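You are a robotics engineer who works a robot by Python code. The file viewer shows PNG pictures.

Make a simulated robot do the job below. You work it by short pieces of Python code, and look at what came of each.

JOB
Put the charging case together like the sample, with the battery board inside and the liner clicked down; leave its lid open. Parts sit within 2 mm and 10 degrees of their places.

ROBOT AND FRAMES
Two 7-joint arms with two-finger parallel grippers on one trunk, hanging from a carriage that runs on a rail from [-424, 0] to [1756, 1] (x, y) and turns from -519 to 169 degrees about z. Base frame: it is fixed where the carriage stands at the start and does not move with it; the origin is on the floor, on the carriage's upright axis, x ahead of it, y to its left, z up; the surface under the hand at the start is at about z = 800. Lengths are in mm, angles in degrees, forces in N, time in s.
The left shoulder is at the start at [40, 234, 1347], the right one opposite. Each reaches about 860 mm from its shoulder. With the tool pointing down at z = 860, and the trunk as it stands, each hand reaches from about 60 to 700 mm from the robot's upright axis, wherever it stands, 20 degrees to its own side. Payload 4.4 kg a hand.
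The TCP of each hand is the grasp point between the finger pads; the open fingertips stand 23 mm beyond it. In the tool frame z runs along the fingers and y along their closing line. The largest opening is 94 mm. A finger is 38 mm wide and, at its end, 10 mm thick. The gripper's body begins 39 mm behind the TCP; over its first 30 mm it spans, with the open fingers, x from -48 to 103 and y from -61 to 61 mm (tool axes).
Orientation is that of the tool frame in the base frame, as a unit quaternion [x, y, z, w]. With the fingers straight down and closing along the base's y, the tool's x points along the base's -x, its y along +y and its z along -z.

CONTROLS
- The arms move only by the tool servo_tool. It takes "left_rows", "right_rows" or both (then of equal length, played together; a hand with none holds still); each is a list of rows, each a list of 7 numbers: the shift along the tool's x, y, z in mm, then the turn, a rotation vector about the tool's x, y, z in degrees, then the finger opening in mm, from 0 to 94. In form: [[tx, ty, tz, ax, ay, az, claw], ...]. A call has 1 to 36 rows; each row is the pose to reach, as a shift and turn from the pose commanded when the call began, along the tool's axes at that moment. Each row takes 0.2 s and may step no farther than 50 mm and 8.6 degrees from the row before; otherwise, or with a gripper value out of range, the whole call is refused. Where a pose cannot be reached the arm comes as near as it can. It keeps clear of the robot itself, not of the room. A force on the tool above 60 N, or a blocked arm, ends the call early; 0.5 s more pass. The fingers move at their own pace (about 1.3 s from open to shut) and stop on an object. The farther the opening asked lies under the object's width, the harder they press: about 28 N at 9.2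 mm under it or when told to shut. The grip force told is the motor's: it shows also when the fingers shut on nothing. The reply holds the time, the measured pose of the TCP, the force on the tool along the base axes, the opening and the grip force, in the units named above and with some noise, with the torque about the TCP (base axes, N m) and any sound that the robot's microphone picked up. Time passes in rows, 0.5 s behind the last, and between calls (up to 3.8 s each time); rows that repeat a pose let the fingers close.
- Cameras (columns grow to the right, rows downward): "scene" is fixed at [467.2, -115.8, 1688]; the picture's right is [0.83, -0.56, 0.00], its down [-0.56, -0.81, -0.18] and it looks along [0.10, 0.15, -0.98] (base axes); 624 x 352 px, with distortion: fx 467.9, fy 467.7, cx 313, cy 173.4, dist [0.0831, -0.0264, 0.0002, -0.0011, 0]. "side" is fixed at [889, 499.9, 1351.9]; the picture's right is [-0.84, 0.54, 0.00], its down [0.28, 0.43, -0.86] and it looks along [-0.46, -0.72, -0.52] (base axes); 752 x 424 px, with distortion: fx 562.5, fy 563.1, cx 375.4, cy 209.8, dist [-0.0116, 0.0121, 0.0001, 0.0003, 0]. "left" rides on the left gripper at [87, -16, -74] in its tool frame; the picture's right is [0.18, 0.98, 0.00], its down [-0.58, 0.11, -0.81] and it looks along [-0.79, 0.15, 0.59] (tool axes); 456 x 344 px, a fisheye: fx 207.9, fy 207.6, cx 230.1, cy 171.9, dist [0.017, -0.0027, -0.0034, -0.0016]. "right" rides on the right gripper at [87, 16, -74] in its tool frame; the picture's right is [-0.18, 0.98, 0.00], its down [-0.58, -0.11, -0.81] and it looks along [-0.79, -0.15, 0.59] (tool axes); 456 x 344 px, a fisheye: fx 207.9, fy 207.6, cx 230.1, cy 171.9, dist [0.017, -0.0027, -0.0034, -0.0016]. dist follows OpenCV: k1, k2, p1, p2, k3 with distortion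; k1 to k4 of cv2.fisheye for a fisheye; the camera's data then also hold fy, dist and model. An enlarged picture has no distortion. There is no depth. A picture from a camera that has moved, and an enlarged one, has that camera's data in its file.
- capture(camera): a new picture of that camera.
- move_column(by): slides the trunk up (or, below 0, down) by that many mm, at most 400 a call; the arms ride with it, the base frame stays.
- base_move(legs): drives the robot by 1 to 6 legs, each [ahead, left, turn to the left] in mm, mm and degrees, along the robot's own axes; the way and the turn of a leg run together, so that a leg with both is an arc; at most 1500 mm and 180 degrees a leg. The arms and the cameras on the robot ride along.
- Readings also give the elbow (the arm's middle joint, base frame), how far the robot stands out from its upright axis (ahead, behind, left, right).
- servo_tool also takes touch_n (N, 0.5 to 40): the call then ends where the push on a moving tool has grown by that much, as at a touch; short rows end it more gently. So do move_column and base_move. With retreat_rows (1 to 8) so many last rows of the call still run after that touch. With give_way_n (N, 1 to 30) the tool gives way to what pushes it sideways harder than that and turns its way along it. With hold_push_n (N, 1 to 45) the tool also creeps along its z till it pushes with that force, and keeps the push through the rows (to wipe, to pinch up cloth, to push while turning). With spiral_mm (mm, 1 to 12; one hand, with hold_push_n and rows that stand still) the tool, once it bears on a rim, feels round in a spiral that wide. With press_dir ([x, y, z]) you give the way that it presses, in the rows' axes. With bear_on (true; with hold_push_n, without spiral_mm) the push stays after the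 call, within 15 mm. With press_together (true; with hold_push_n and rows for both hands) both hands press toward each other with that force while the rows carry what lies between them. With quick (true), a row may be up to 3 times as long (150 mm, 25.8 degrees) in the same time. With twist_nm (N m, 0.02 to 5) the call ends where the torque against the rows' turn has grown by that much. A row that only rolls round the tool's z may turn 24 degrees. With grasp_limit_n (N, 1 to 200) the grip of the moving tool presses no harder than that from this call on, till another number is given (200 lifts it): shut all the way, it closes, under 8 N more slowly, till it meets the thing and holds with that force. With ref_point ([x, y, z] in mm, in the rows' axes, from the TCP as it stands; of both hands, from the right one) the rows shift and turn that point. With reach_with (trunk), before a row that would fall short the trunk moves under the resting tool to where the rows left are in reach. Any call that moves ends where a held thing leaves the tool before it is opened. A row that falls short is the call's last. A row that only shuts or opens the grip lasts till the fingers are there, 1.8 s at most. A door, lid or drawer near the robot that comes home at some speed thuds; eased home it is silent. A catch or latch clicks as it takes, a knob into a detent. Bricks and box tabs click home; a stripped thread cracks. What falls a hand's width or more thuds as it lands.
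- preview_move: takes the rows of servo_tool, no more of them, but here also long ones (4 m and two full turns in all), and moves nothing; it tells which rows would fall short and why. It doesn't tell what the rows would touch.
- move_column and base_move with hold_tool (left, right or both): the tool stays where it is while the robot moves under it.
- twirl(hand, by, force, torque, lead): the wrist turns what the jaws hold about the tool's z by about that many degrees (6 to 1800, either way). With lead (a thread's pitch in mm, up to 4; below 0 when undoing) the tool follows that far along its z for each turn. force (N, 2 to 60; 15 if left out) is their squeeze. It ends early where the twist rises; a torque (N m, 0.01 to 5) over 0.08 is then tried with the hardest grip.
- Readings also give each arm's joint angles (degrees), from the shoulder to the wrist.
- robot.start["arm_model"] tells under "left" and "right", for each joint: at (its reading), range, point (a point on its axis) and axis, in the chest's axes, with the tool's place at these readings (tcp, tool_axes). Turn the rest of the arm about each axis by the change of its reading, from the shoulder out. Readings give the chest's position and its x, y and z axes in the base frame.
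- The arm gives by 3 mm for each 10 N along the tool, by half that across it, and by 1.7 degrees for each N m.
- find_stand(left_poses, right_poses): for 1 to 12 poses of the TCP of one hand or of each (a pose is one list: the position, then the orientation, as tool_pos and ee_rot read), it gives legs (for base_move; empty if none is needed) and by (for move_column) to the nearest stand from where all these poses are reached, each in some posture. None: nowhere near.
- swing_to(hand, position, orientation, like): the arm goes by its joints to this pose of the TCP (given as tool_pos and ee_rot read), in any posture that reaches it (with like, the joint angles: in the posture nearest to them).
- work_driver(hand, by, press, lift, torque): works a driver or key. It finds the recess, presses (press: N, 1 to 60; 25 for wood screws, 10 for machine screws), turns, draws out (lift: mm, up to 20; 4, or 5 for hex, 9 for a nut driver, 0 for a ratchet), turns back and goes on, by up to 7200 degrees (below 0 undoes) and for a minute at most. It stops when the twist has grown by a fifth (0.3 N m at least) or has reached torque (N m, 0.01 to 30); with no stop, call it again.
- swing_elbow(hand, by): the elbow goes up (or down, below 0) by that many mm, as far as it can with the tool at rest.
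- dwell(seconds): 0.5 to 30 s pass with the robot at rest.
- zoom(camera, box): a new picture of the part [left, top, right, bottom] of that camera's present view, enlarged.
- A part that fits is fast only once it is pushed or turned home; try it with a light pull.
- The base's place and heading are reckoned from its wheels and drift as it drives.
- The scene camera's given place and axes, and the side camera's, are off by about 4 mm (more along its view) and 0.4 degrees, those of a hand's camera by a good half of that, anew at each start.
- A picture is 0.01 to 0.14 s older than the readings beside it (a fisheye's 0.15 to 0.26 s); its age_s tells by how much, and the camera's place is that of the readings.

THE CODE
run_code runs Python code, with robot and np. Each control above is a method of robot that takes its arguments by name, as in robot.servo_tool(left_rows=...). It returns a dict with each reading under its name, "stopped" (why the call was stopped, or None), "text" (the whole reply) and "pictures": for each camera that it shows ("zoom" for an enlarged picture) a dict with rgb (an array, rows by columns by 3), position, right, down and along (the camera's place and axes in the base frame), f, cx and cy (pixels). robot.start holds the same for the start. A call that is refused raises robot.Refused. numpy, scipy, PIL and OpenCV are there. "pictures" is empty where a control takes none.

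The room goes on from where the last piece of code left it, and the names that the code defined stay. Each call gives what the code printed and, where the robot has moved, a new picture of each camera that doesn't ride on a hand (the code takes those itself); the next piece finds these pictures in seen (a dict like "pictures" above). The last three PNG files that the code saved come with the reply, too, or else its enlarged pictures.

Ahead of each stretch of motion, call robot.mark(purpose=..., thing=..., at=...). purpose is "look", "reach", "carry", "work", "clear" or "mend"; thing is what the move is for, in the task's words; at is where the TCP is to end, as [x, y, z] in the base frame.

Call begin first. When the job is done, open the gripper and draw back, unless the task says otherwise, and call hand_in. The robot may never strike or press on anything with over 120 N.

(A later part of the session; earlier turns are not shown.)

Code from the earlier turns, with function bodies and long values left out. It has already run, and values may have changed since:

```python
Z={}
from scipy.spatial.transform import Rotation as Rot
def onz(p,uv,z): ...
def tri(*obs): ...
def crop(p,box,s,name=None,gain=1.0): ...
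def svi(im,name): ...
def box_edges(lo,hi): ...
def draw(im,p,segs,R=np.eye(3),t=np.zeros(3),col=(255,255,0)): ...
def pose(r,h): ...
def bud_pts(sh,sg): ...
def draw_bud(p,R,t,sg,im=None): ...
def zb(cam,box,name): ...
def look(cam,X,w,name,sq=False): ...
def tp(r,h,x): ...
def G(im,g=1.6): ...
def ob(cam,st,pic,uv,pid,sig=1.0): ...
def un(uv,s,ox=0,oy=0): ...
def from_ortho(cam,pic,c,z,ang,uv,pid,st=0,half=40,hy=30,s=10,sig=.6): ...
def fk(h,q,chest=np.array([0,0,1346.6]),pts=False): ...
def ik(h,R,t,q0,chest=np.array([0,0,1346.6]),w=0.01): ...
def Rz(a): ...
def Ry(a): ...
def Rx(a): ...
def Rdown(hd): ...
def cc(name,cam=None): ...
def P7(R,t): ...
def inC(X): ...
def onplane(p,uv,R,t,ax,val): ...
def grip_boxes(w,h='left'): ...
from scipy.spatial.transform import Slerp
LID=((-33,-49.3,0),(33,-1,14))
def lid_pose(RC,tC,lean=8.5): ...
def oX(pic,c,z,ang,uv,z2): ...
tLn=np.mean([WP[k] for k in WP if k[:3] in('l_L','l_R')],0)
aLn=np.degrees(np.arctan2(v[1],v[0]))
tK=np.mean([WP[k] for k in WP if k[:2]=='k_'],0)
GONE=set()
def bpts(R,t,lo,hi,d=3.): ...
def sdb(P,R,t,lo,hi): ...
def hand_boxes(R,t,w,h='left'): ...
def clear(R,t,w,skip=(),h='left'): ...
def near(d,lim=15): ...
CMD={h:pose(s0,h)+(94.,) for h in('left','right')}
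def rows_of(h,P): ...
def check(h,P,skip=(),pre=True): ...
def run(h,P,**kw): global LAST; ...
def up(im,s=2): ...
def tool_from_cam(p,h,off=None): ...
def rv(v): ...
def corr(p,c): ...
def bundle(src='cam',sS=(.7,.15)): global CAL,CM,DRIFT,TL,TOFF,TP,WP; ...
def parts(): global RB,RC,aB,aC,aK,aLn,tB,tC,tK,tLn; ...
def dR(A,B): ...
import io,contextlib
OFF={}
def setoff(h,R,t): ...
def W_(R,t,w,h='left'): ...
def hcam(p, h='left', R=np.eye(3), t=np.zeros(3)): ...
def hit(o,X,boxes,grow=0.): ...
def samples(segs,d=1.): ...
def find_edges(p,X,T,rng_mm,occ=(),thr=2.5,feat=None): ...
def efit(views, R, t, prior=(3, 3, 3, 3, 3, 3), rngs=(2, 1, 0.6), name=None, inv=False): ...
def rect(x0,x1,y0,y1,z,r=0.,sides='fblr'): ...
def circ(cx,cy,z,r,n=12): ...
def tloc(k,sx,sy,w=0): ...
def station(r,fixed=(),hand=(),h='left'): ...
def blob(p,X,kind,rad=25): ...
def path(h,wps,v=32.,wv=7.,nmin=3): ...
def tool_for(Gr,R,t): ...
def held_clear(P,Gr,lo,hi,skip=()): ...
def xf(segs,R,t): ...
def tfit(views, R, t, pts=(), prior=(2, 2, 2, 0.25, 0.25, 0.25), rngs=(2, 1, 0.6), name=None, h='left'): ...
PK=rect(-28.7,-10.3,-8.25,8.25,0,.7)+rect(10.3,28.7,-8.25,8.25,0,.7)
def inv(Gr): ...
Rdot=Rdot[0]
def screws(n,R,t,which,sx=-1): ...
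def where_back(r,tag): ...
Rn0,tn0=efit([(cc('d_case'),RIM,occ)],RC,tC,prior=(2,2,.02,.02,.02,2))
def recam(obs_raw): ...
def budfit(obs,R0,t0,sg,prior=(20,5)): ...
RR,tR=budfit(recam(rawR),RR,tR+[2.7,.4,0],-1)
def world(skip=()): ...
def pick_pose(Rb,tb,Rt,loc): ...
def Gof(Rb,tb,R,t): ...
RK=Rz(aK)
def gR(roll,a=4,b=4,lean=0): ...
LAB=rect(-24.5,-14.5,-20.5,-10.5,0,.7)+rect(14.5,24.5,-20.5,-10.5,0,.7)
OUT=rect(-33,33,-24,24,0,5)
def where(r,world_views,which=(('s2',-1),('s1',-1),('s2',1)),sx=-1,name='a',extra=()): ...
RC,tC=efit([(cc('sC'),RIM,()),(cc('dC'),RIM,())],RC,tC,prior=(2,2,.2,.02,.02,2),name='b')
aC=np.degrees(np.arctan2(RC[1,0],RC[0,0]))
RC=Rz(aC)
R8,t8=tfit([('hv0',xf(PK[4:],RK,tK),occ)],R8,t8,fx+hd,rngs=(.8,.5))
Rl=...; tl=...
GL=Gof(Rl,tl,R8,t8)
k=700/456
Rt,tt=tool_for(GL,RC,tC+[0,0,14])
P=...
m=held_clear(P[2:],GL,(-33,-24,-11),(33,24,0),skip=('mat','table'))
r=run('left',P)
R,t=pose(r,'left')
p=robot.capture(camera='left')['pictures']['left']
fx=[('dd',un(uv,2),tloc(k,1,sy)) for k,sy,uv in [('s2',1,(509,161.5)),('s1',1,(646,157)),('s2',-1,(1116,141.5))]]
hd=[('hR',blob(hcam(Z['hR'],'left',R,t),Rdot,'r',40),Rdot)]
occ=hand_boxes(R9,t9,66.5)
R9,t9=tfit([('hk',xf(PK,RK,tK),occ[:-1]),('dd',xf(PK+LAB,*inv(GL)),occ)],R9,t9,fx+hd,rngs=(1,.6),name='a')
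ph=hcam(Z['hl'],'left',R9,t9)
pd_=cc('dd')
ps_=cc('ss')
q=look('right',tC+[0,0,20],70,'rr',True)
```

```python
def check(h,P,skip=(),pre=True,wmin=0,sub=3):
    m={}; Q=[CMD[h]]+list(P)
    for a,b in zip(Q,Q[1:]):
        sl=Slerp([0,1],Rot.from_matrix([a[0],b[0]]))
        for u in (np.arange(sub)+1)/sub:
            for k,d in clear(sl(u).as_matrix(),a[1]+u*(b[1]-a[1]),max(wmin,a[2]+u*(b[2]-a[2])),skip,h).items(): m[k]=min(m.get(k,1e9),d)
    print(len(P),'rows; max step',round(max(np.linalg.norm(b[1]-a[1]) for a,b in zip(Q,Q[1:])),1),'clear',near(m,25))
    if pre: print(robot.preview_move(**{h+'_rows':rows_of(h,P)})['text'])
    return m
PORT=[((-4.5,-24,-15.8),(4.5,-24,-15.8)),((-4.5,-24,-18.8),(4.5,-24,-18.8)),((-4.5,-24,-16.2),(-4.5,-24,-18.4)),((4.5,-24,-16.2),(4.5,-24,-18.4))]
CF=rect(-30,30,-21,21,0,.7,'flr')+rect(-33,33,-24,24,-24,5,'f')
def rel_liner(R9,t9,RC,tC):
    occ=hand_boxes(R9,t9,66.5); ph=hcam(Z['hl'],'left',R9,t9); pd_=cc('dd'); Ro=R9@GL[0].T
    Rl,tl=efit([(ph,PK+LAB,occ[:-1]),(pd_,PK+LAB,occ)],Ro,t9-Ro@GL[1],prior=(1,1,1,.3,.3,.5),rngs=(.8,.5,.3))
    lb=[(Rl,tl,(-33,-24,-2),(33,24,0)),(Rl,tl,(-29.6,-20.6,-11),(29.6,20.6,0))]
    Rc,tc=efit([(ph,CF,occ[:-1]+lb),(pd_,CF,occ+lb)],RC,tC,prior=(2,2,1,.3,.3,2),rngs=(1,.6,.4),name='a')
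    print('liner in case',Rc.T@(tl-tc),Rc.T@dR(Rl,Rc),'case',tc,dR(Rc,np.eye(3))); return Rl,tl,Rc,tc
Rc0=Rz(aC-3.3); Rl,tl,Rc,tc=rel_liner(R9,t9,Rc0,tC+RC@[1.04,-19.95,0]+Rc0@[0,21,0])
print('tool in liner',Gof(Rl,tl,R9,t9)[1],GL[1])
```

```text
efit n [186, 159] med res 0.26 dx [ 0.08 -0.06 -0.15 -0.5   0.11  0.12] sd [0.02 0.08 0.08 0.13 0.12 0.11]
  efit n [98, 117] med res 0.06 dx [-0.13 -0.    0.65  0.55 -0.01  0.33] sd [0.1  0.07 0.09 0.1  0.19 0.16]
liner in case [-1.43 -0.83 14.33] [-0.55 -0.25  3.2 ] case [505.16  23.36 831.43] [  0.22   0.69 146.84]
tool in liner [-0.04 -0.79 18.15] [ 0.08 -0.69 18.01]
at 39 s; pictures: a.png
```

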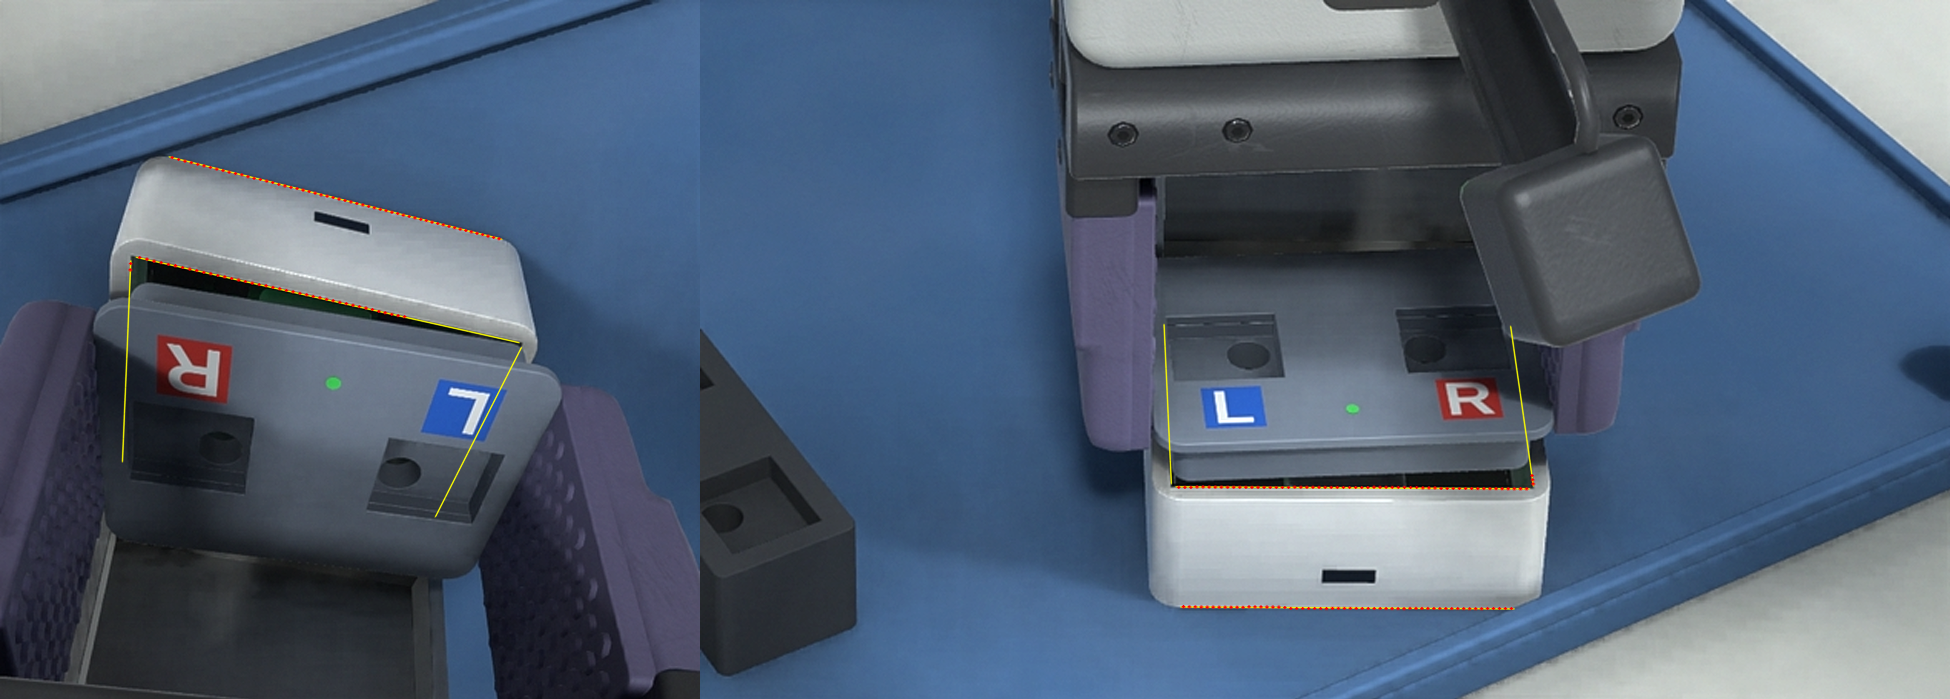

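```python
def liner_state(R9,t9,RC,tC,fx0=None):
    occ=hand_boxes(R9,t9,66.5); Ro=R9@GL[0].T; tl=t9-Ro@GL[1]; lb=[(Ro,tl,(-33,-24,-2),(33,24,0)),(Ro,tl,(-29.6,-20.6,-11),(29.6,20.6,0))]
    Rc,tc=efit([(cc('dd'),CF+PORT,occ+lb)],RC,tC,prior=(2,2,.01,.01,.01,2),rngs=(1,.6,.4))
    for rg in [(1.5,.8),(.6,.4)]:
        pts=screws('dd',R9,t9,(('s2',1),('s1',1),('s2',-1)),1)+[('hR',blob(hcam(Z['hR'],'left',R9,t9),Rdot,'r',40),Rdot)]+(fx0 or [])
        R9,t9=tfit([('hl',xf(CF+PORT,Rc,tc),occ[:-1]+lb),('hk',xf(PK,RK,tK),occ[:-1]),('dd',xf(PK+LAB,*inv(GL)),occ)],R9,t9,pts,rngs=rg,prior=(2,2,2,.5,.5,.5))
    Ro=R9@GL[0].T; tl=t9-Ro@GL[1]; print('liner in case',Rc.T@(tl-tc),Rc.T@dR(Ro,Rc),'case',tc,dR(Rc,np.eye(3)),'true-cmd',t9-CMD['left'][1],dR(R9,CMD['left'][0]))
    return R9,t9,Rc,tc
print([onplane(cc('d_case'),uv,Rn0,tn0,1,-24) for uv in [(337,375),(371.5,374),(337,384),(371,383),(350,399)]])
sp=[('ss',un(uv,2),tloc(k,-1,sy)) for k,sy,uv in [('s2',1,(873,438)),('s1',1,(741,448)),('s1',-1,(440,469)),('s2',-1,(313,477.5))]]
RC=Rz(146.6); tC=np.array([505.3,23.3,830.72])
R9,t9,Rc,tc=liner_state(R9,t9,RC,tC,sp)
Ro=R9@GL[0].T; q=crop(cc('ss'),(110,190,480,320),4,gain=2.2); im=q['rgb'].copy(); draw(im,q,[(np.array(a),np.array(b)) for a,b in OUT],Ro,t9-Ro@GL[1]); draw(im,q,box_edges(*LID),*lid_pose(Rc,tc,3),(0,255,0)); svi(np.vstack([q['rgb'],im]),'a')
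```

```text
[array([ -4.54, -24.  , -15.35]), array([  4.52, -24.  , -15.4 ]), array([ -4.39, -24.  , -18.48]), array([  4.56, -24.  , -18.52]), array([ -0.69, -24.  , -23.87])]
  efit n [139] med res 0.24 dx [ 0.14  0.74 -0.    0.    0.    0.3 ] sd [0.1  0.03 0.01 0.01 0.01 0.12]
  tfit n [113, 67, 159] med res 0.8 pts [ 0.16 -0.78  0.05 -0.45 -0.52 -0.44 -0.99  1.29 -0.45  0.33  2.37 -0.52 -1.   -0.91 -0.88 -0.99] dx [-0.72 -0.69 -0.81  0.18 -0.04 -0.17] sd [0.04 0.04 0.06 0.03 0.03 0.03]
  tfit n [113, 61, 151] med res 0.75 pts [ 0.22 -0.6  -0.04 -0.36 -0.54 -0.38 -0.85  1.22 -0.46  0.46  2.35 -0.41 -1.01 -0.84 -0.9  -0.95] dx [-0.03 -0.02 -0.05 -0.01  0.03 -0.01] sd [0.04 0.04 0.05 0.03 0.03 0.03]
liner in case [-1.24 -0.67 14.32] [ 0.35 -0.46  2.83] case [504.77  22.76 830.72] [  0.    0.  146.9] true-cmd [-1.85 -0.21 -0.94] [-0.05  0.57 -0.08]
at 39 s; pictures: a.png
```

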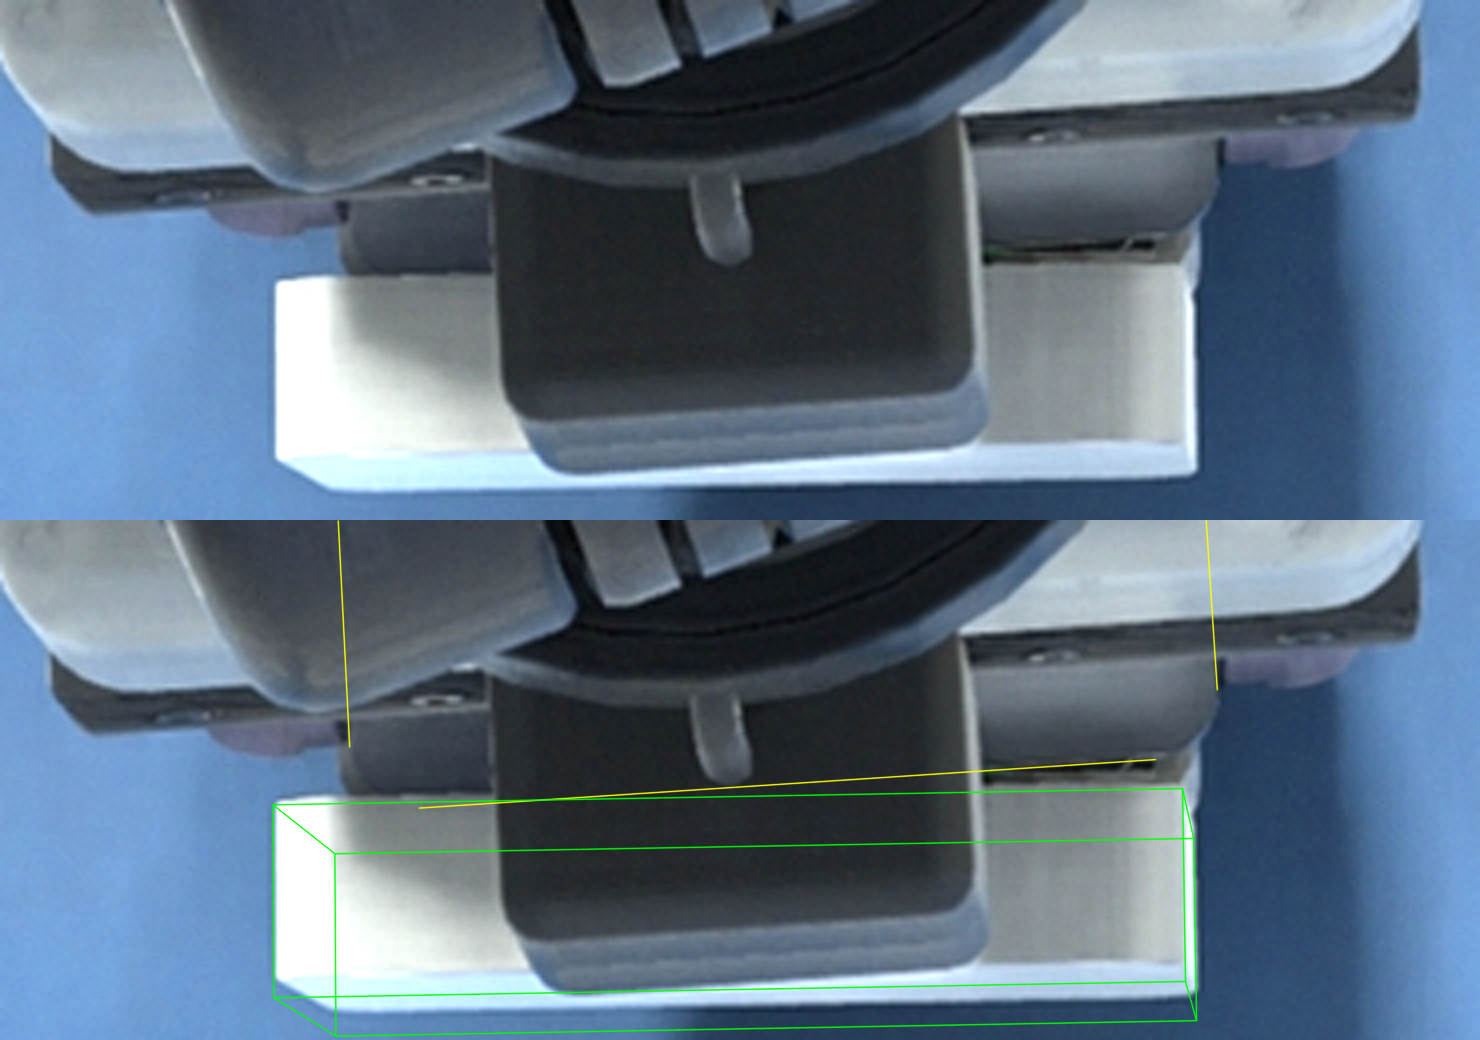

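```python
PORT=[((-4,-24,-15.4),(4,-24,-15.4)),((-4,-24,-18.5),(4,-24,-18.5)),((-4.5,-24,-15.8),(-4.5,-24,-18.1)),((4.5,-24,-15.8),(4.5,-24,-18.1))]
old={k:Z[k] for k in('hl','dd','ss')}; tC_old=np.array([507.51,23.18,830.78])
look('left',tC_old,150,'hl',True); look('side',tC_old+[0,0,15],150,'dd'); look('scene',tC_old,104,'ss')
for k in old: print(k,Z[k]['cx']-old[k]['cx'],Z[k]['cy']-old[k]['cy'],np.abs(Z[k]['rgb'].astype(float)-old[k]['rgb']).mean())
look('side',tC,126,'d6')
for nm,Rq,tq in [('d_case',Rn0,tn0),('dC',Rz(149.81),tC_old),('d6',Rz(146.84),np.array([505.16,23.36,830.72]))]:
    pq=cc(nm); out=[]
    for seg,ax,val in [(CF[0],2,0),(CF[3],2,-24),(PORT[0],2,-15.4),(PORT[1],2,-18.5)]:
        X,T=samples([seg]); ok,e,nn=find_edges(pq,X@Rq.T+tq,T@Rq.T,1.2); Y=np.array([onplane(pq,u,Rq,tq,ax,val) for u in e[ok]]); out.append(np.r_[np.median(Y[:,1]),np.degrees(np.polyfit(Y[:,0],Y[:,1],1)[0])])
    print(nm,*out)
svi(up(G(Z['d6']['rgb'],1.3)),'b'); svi(up(G(Z['ss']['rgb'],1.3)),'c')
```

```text
hl 0.0 0.0 1.9121813121986253
dd 0.0 0.0 0.7996632890281498
ss 0.0 0.0 0.8014636752136752
d_case [-20.95  -0.06] [-23.79   0.03] [-23.96  -1.49] [-23.59  -2.2 ]
dC [-20.94   0.09] [-23.71   0.03] [-23.91   0.46] [-23.53   0.23]
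d6 [-20.47   0.17] [-23.37   0.14] [-23.53   0.69] [-23.19   0.69]
at 39 s; pictures: b.png, c.png
```

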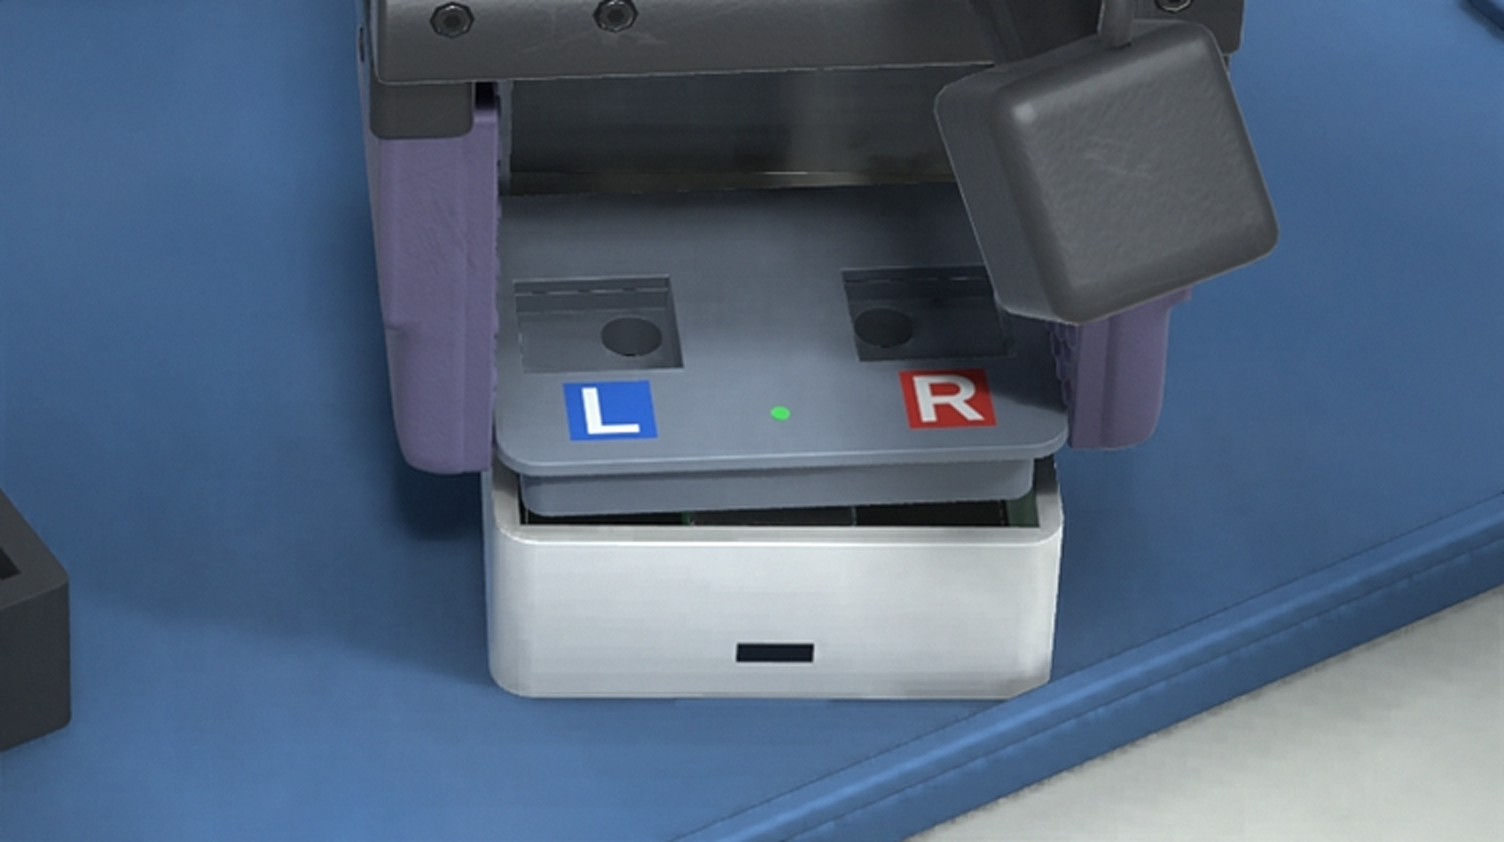

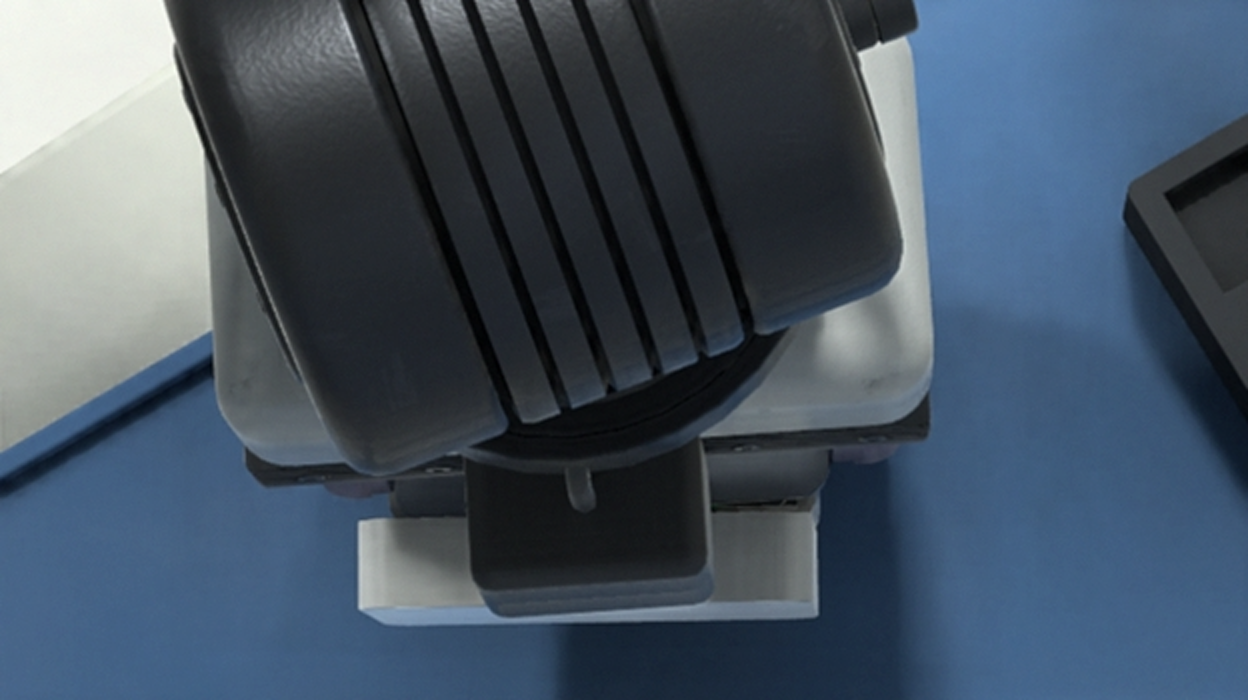

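```python
aC=146.93; RC=Rz(aC); tC=np.array([504.95,23.04,830.75]); _lp=lid_pose
def lid_pose(R,t,lean=None): return _lp(R,t,(2 if t is tC else 8.5) if lean is None else lean)
CF=rect(-30,30,-21,21,0,.7,'flr')+rect(-33,33,-24,24,-23.75,5,'f'); PORT[1]=((-4,-24,-18.2),(4,-24,-18.2))
def nudge(h,dpos,drot,about):
    R,t,w=CMD[h]; D=rv(np.array(drot,float)); c=t+R@np.array(about,float); return D@R,c+D@(t-c)+dpos,w
Rq,tq,w=nudge('left',RC@[1.3,.9,-2.4],[0.05,-.35,-2.85],inv(GL)[1])
r=run('left',path('left',[(Rq,tq,0)],v=3,wv=3))
def shoot():
    look('left',tC,150,'hl',True); look('side',tC+[0,0,12],136,'dd'); look('scene',tC,104,'ss'); look('left',tK,80,'hk',True); look('left',Rdot,60,'hR',True)
def liner_state(R9,t9):
    occ=hand_boxes(R9,t9,66.5); Ro=R9@GL[0].T; tl=t9-Ro@GL[1]; lb=[(Ro,tl,(-33,-24,-2),(33,24,0)),(Ro,tl,(-29.6,-20.6,-11),(29.6,20.6,0))]
    Rc,tc=efit([(cc('dd'),CF+PORT,occ+lb)],RC,tC,prior=(2,2,.01,.01,.01,2),rngs=(1,.6,.4))
    for use in ('fixed','hand'):
        for rg in [(1.2,.8),(.6,.4)]:
            pts=screws('dd',R9,t9,(('s2',1),('s1',1),('s2',-1)),1)+[('hR',blob(hcam(Z['hR'],'left',R9,t9),Rdot,'r',40),Rdot)]
            V=[('hk',xf(PK,RK,tK),occ[:-1]),('dd',xf(PK+LAB,*inv(GL)),occ)]+([('ss',xf(rect(-33,33,-24,24,-1,5,'b'),*inv(GL)),occ[:-3]+[world()['lid']])] if use=='fixed' else [('hl',xf(CF+PORT,Rc,tc),occ[:-1]+lb)])
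            with contextlib.redirect_stdout(io.StringIO()) as o: R9,t9=tfit(V,R9,t9,pts,rngs=rg,prior=(2,2,2,.3,.3,.3),name='a' if use=='fixed' else None)
        print(o.getvalue().split('dx')[0]); Ro=R9@GL[0].T; tl=t9-Ro@GL[1]; print(use,'liner in case',Rc.T@(tl-tc),Rc.T@dR(Ro,Rc),'true-cmd',t9-CMD['left'][1])
    return R9,t9
shoot(); R10,t10=liner_state(*tool_for(GL,RC,tC+[0,0,12.4])); svi(up(G(Z['hl']['rgb'],1.2)),'b')
```

```text
stopped: None | pos [506.4  23.9 861.4] err [-0.43  0.45 -0.19] rot err [-0.15  0.26 -0.23] | F [0.7, -0.2, 0.1] T [0.04, 0.0, 0.03] w 65.4 g 10.6 | q [61.0, 17.2, -116.2, 107.0, 50.5, -68.8, -19.0] chest [202.1, 0.3, 1346.7]
  > left joints allow a turn about the tool's z of: [170.0, -270.0]
  efit n [134] med res 0.23 dx [-0.07  0.09  0.   -0.    0.    0.05] sd [0.12 0.03 0.01 0.01 0.01 0.1 ]
  tfit n [126, 149, 0] med res 0.53 pts [ 0.66  0.59  0.41  0.34 -0.33 -0.91  0.19  0.55] 
fixed liner in case [-0.27 -0.19 12.05] [0.32 0.16 0.29] true-cmd [-1.22  0.23 -0.78]
  tfit n [126, 152, 134] med res 0.47 pts [ 0.54  0.34  0.54  0.34 -0.46 -0.91  0.1   0.26] 
hand liner in case [-0.26 -0.13 12.06] [0.35 0.17 0.28] true-cmd [-1.26  0.2  -0.78]
at 40 s; pictures: scene, side, b.png
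```

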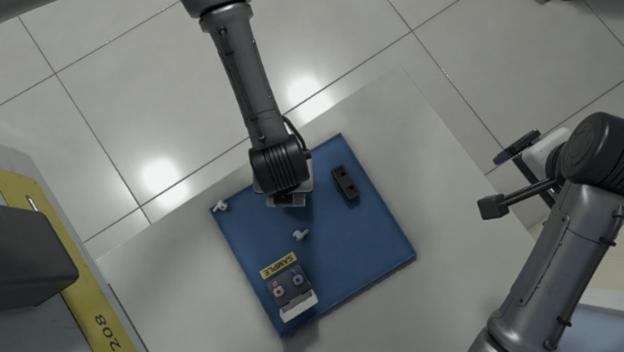

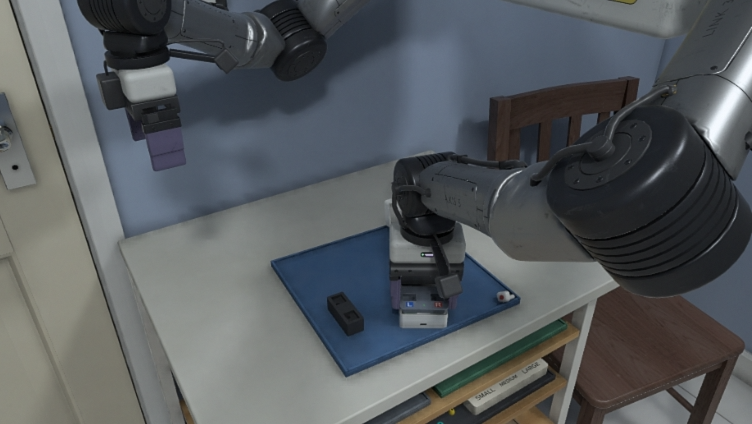

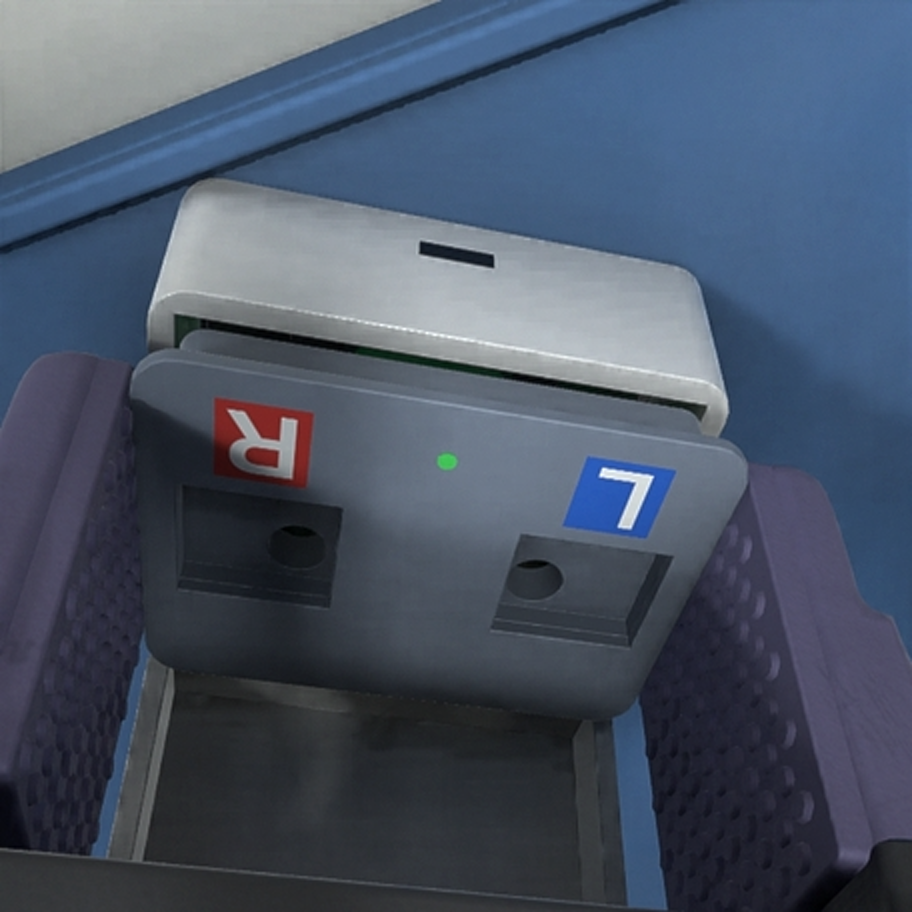

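```python
P=[nudge('left',RC@[.2,.25,-z],[0.1,0,-.2],inv(GL)[1]) for z in (.5,1.5,2.5,3.5,4.5,5.5,6.5,7.5,8.5,9.5,10.5)]
r=run('left',P,touch_n=3)
shoot(); svi(up(G(Z['hl']['rgb'],1.2)),'b'); svi(up(G(Z['dd']['rgb'],1.2)),'c')
def led_height():
    uv=blob(cc('dd'),tC+RC@[0,-17,7],'g',60); return onplane(cc('dd'),uv,RC,tC,1,-17)
print('led',led_height())
```

```text
stopped: stopped in row 10 (left hand): the force on the tool changed by as much as was asked; the commanded pose now lies on the row's line, as far along as the tool got | pos [505.4  23.8 855.7] err [-1.13  0.49  4.61] rot err [-0.25  0.26 -0.03] | F [-0.3, 0.3, 0.1] T [0.03, 0.02, 0.01] w 65.4 g 10.0 | q [60.4, 17.0, -116.4, 106.0, 50.2, -68.3, -19.3] chest [202.2, 0.3, 1346.7]
  > left joints allow a turn about the tool's z of: [170.0, -270.0]
  > stopped in row 10 (left hand): the force on the tool changed by as much as was asked; the commanded pose now lies on the row's line, as far along as the tool got
led [ -0.15 -17.     5.47]
at 43 s; pictures: scene, side, b.png, c.png
```

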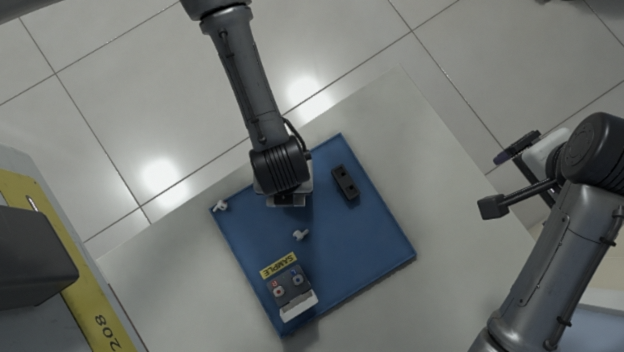

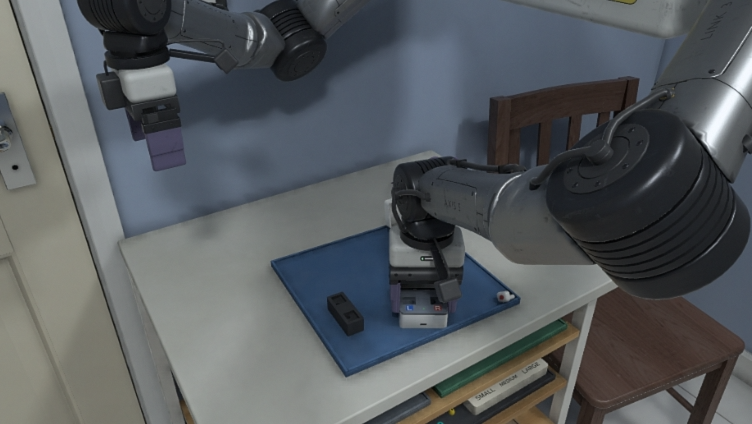

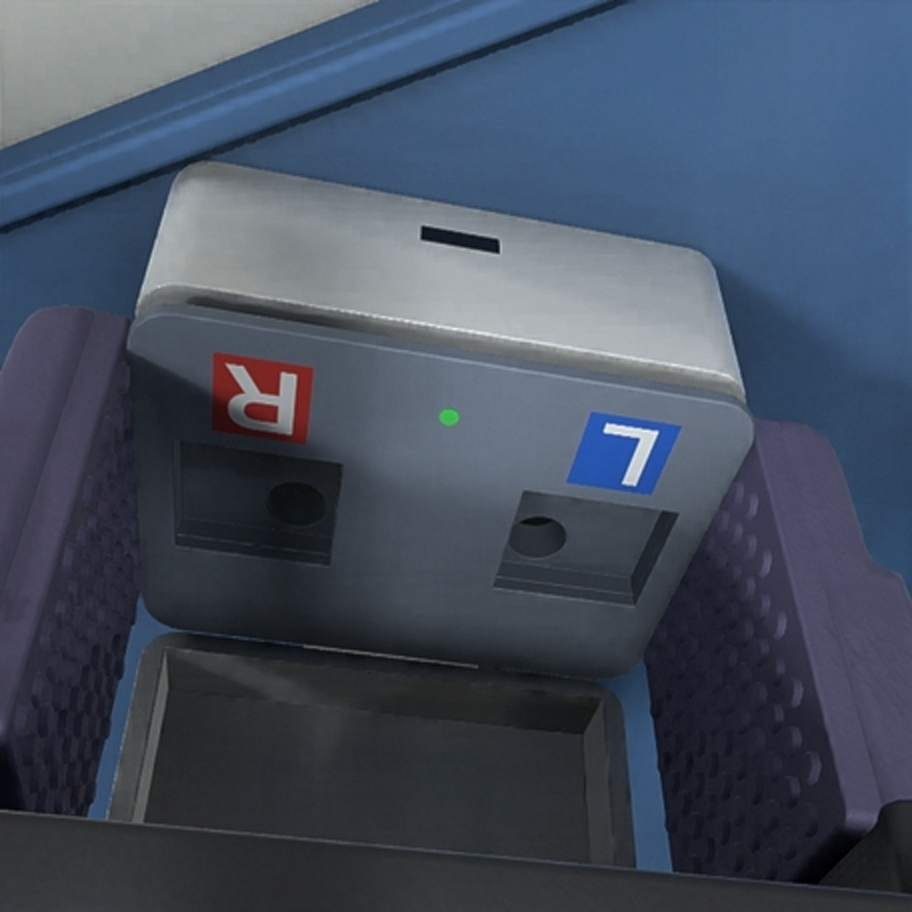

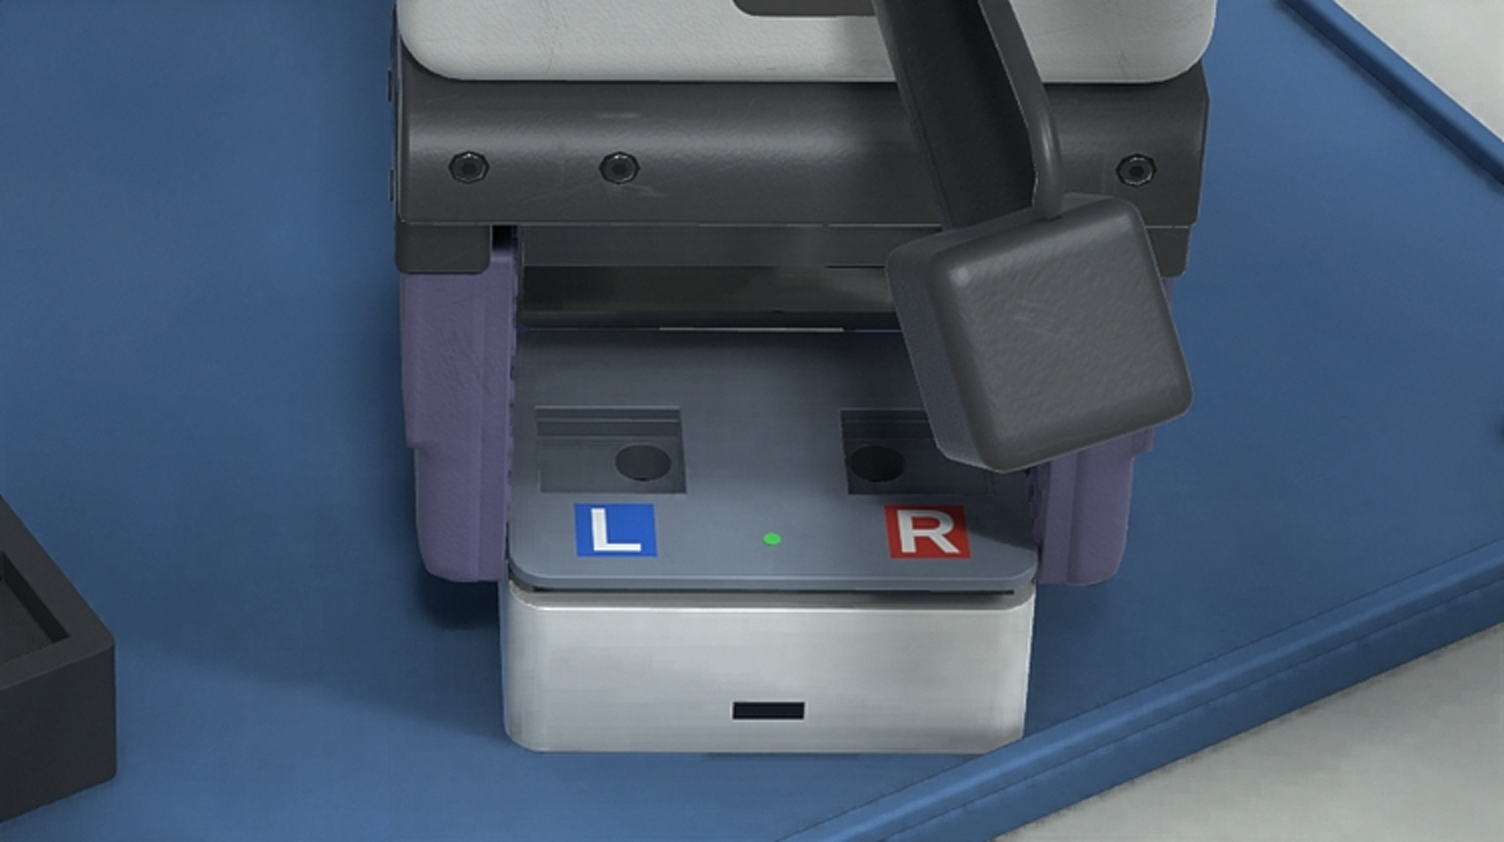

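```python
R,t,_=CMD['left']; t=t+RC@[0,.6,0]
robot.mark(purpose='work',thing='liner',at=[float(x) for x in tC+[0,0,25]])
P=[(R,CMD['left'][1],72.),(R,t+[0,0,4],72.),(R,t+[0,0,9],72.),(R,t+[0,0,11],62.),(R,t+[0,0,11.5],48.),(R,t+[0,0,10.5],34.),(R,t+[0,0,9.5],32.)]
r=run('left',P); look('side',tC+[0,0,12],136,'dd'); print('led',led_height()); svi(up(G(Z['dd']['rgb'],1.2)),'b')
assert r['left_width']<36 and led_height()[2]<6.5
R,t,_=CMD['left']
r=run('left',[(R,t-[0,0,z],32.) for z in np.arange(1.5,18,1.2)],touch_n=22)
look('side',tC+[0,0,12],136,'dd'); svi(up(G(Z['dd']['rgb'],1.2)),'c'); print('led',led_height())
```

```text
stopped: None | pos [504.7  21.2 863.5] err [-0.37 -2.1  -1.7 ] rot err [ 0.22  0.12 -0.03] | F [-0.2, 1.1, 0.9] T [0.0, -0.01, -0.03] w 32.1 g 0.0 | q [61.1, 17.1, -116.0, 107.5, 50.5, -69.6, -18.8] chest [202.1, 0.3, 1346.7]
  > left joints allow a turn about the tool's z of: [170.0, -270.0]
led [ -0.23 -17.     3.49]
stopped: stopped in row 14 (left hand): the force on the tool changed by as much as was asked; the commanded pose now lies on the row's line, as far along as the tool got | pos [504.8  22.2 856.9] err [-0.27 -1.1   8.8 ] rot err [ 0.22  0.12 -0.03] | F [1.3, 0.1, 1.4] T [0.02, 0.04, 0.02] w 32.1 g 0.1 | q [60.3, 16.8, -116.1, 106.3, 50.1, -69.1, -19.2] chest [202.2, 0.3, 1346.5]
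  > left joints allow a turn about the tool's z of: [170.0, -270.0]
  > heard: snap
  > stopped in row 14 (left hand): the force on the tool changed by as much as was asked; the commanded pose now lies on the row's line, as far along as the tool got
led [ -0.59 -17.     2.38]
at 50 s; pictures: scene, side, b.png, c.png
```

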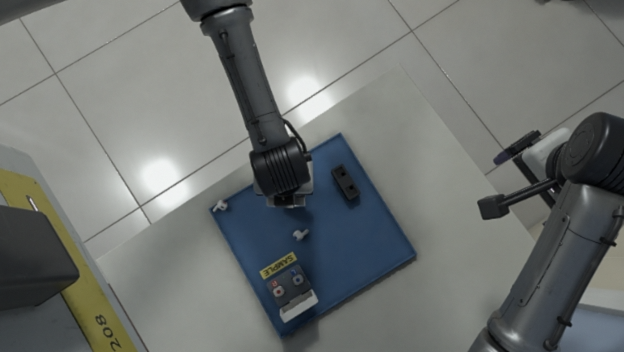

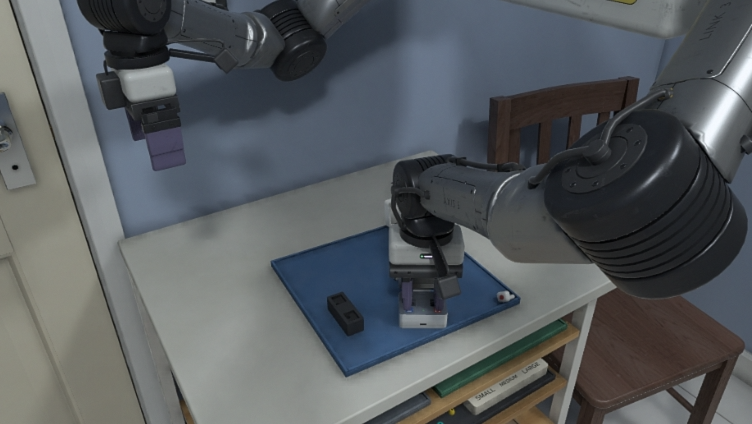

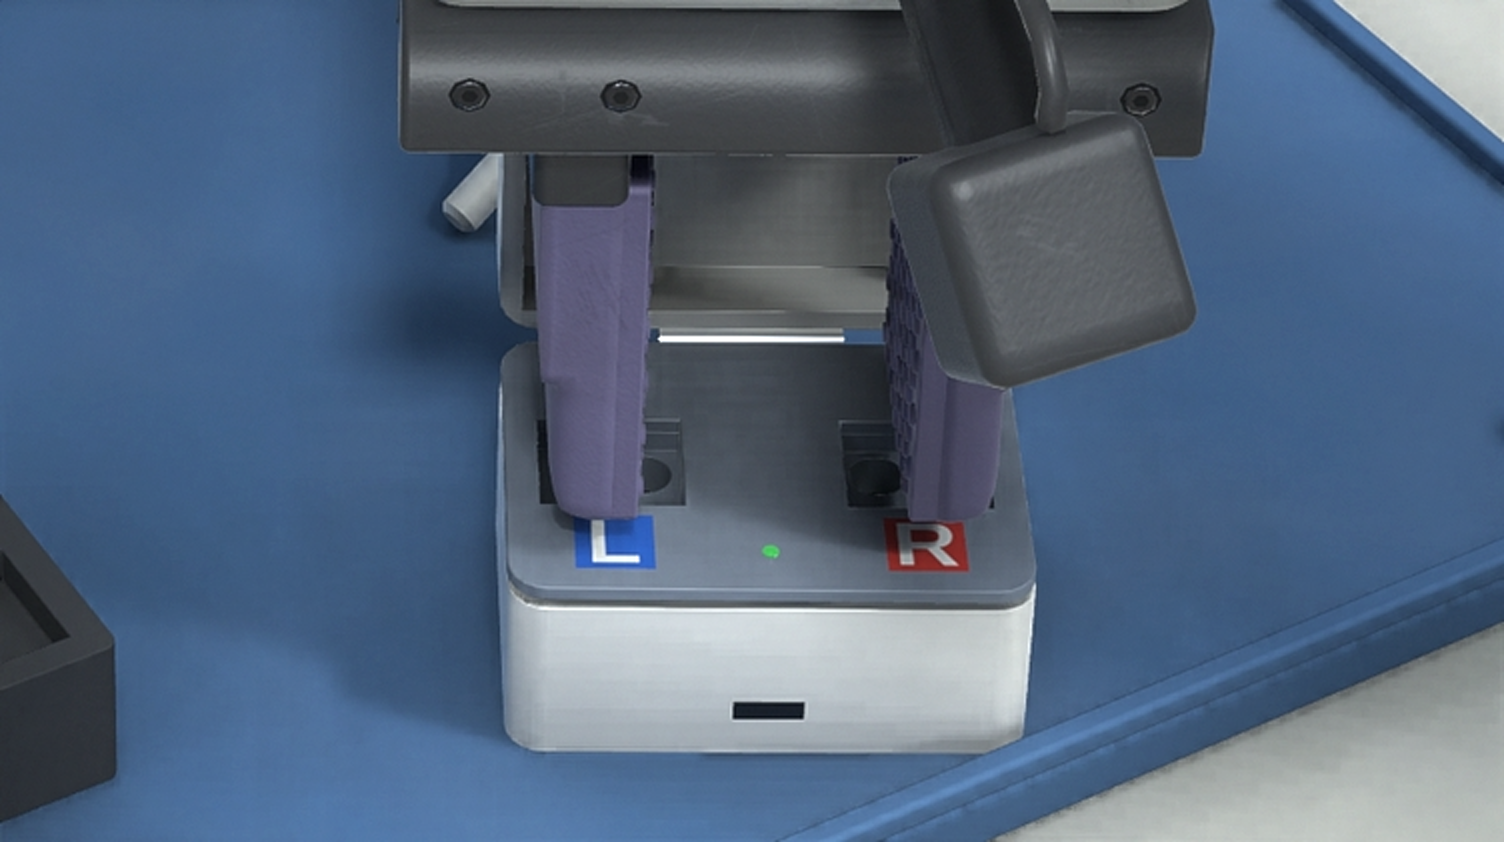

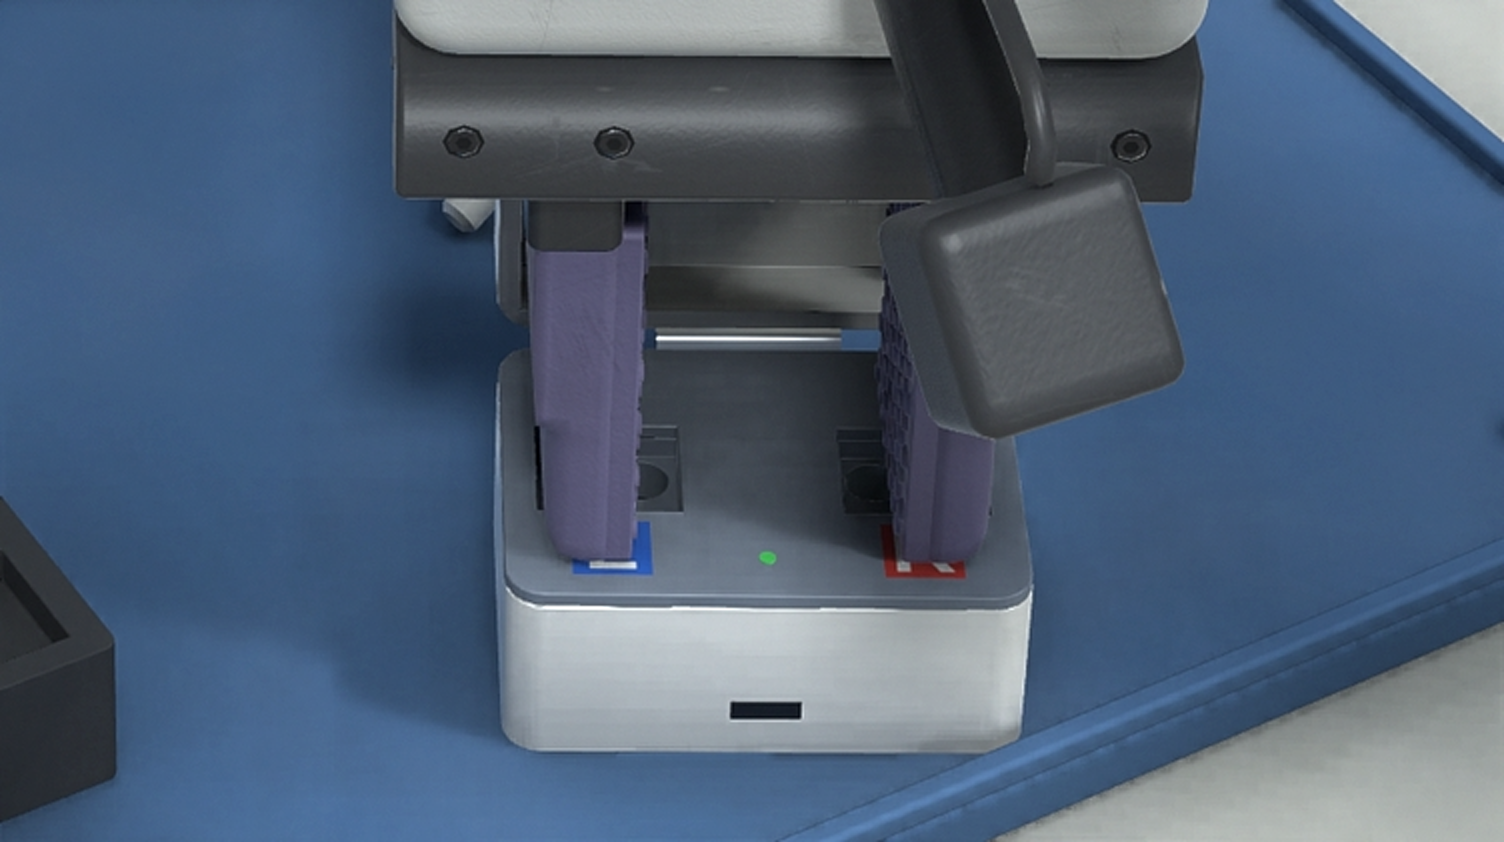

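```python
tC=tC+RC@[-.35,0,0]; _w1=world
def world(skip=()):
    W=_w1(skip)
    if 'top' not in skip: W['top']=(RC,tC,(-33,-24,0),(33,24,2.2))
    return W
Rg,tg=gR(12,a=3.7,b=4.5); print('grasp',tg,near(clear(Rg,tg,24,('budR',))))
OFF['left']=(np.eye(3),np.array([1.,0,1.]))
R,t,_=CMD['left']
P=path('left',[(R,t+[0,3,18],32),W_(Rdown(35)@Rx(0),[455,58,884],30),W_(Rg,tg-Rg[:,2]*34+[6,0,0],27),W_(Rg,tg-Rg[:,2]*15,26)],v=20)
m=check('left',P,skip=('top','wallF','wallB','wallL','wallR')); assert m['lid']>6 and m['budR']>1
robot.mark(purpose='reach',thing='right earbud (R)',at=[float(x) for x in tg])
r=run('left',P); R,t=pose(r,'left')
look('scene',tC,104,'sC'); look('side',tC,126,'dC'); look('left',tR,80,'hb',True); look('side',tR+[8,0,20],126,'dd'); look('scene',tR,104,'sb'); p=robot.capture(camera='left')['pictures']['left']
svi(np.hstack([up(G(Z['hb']['rgb'],1.2)),np.pad(up(p['rgb']),((0,224),(0,0),(0,0)))]),'a'); svi(up(G(Z['dd']['rgb'],1.2)),'b')
```

```text
grasp [401.65  63.84 835.47] {'rimF': 1.8, 'mat': 2.3, 'table': 8.1, 'lid': 13.8, 'rimN': 14.2}
11 rows; max step 23.7 clear {'lid': 5.5, 'budR': 5.5, 'rimF': 16.9, 'mat': 17.9, 'table': 23.7}
every row is in reach
Traceback (most recent call last):
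  File "code53", line 11, in <module>
    m=check('left',P,skip=('top','wallF','wallB','wallL','wallR')); assert m['lid']>6 and m['budR']>1
                                                                           ^^^^^^^^^^^^^^^^^^^^^^^^^^
AssertionError
at 50 s; pictures: scene, side
```

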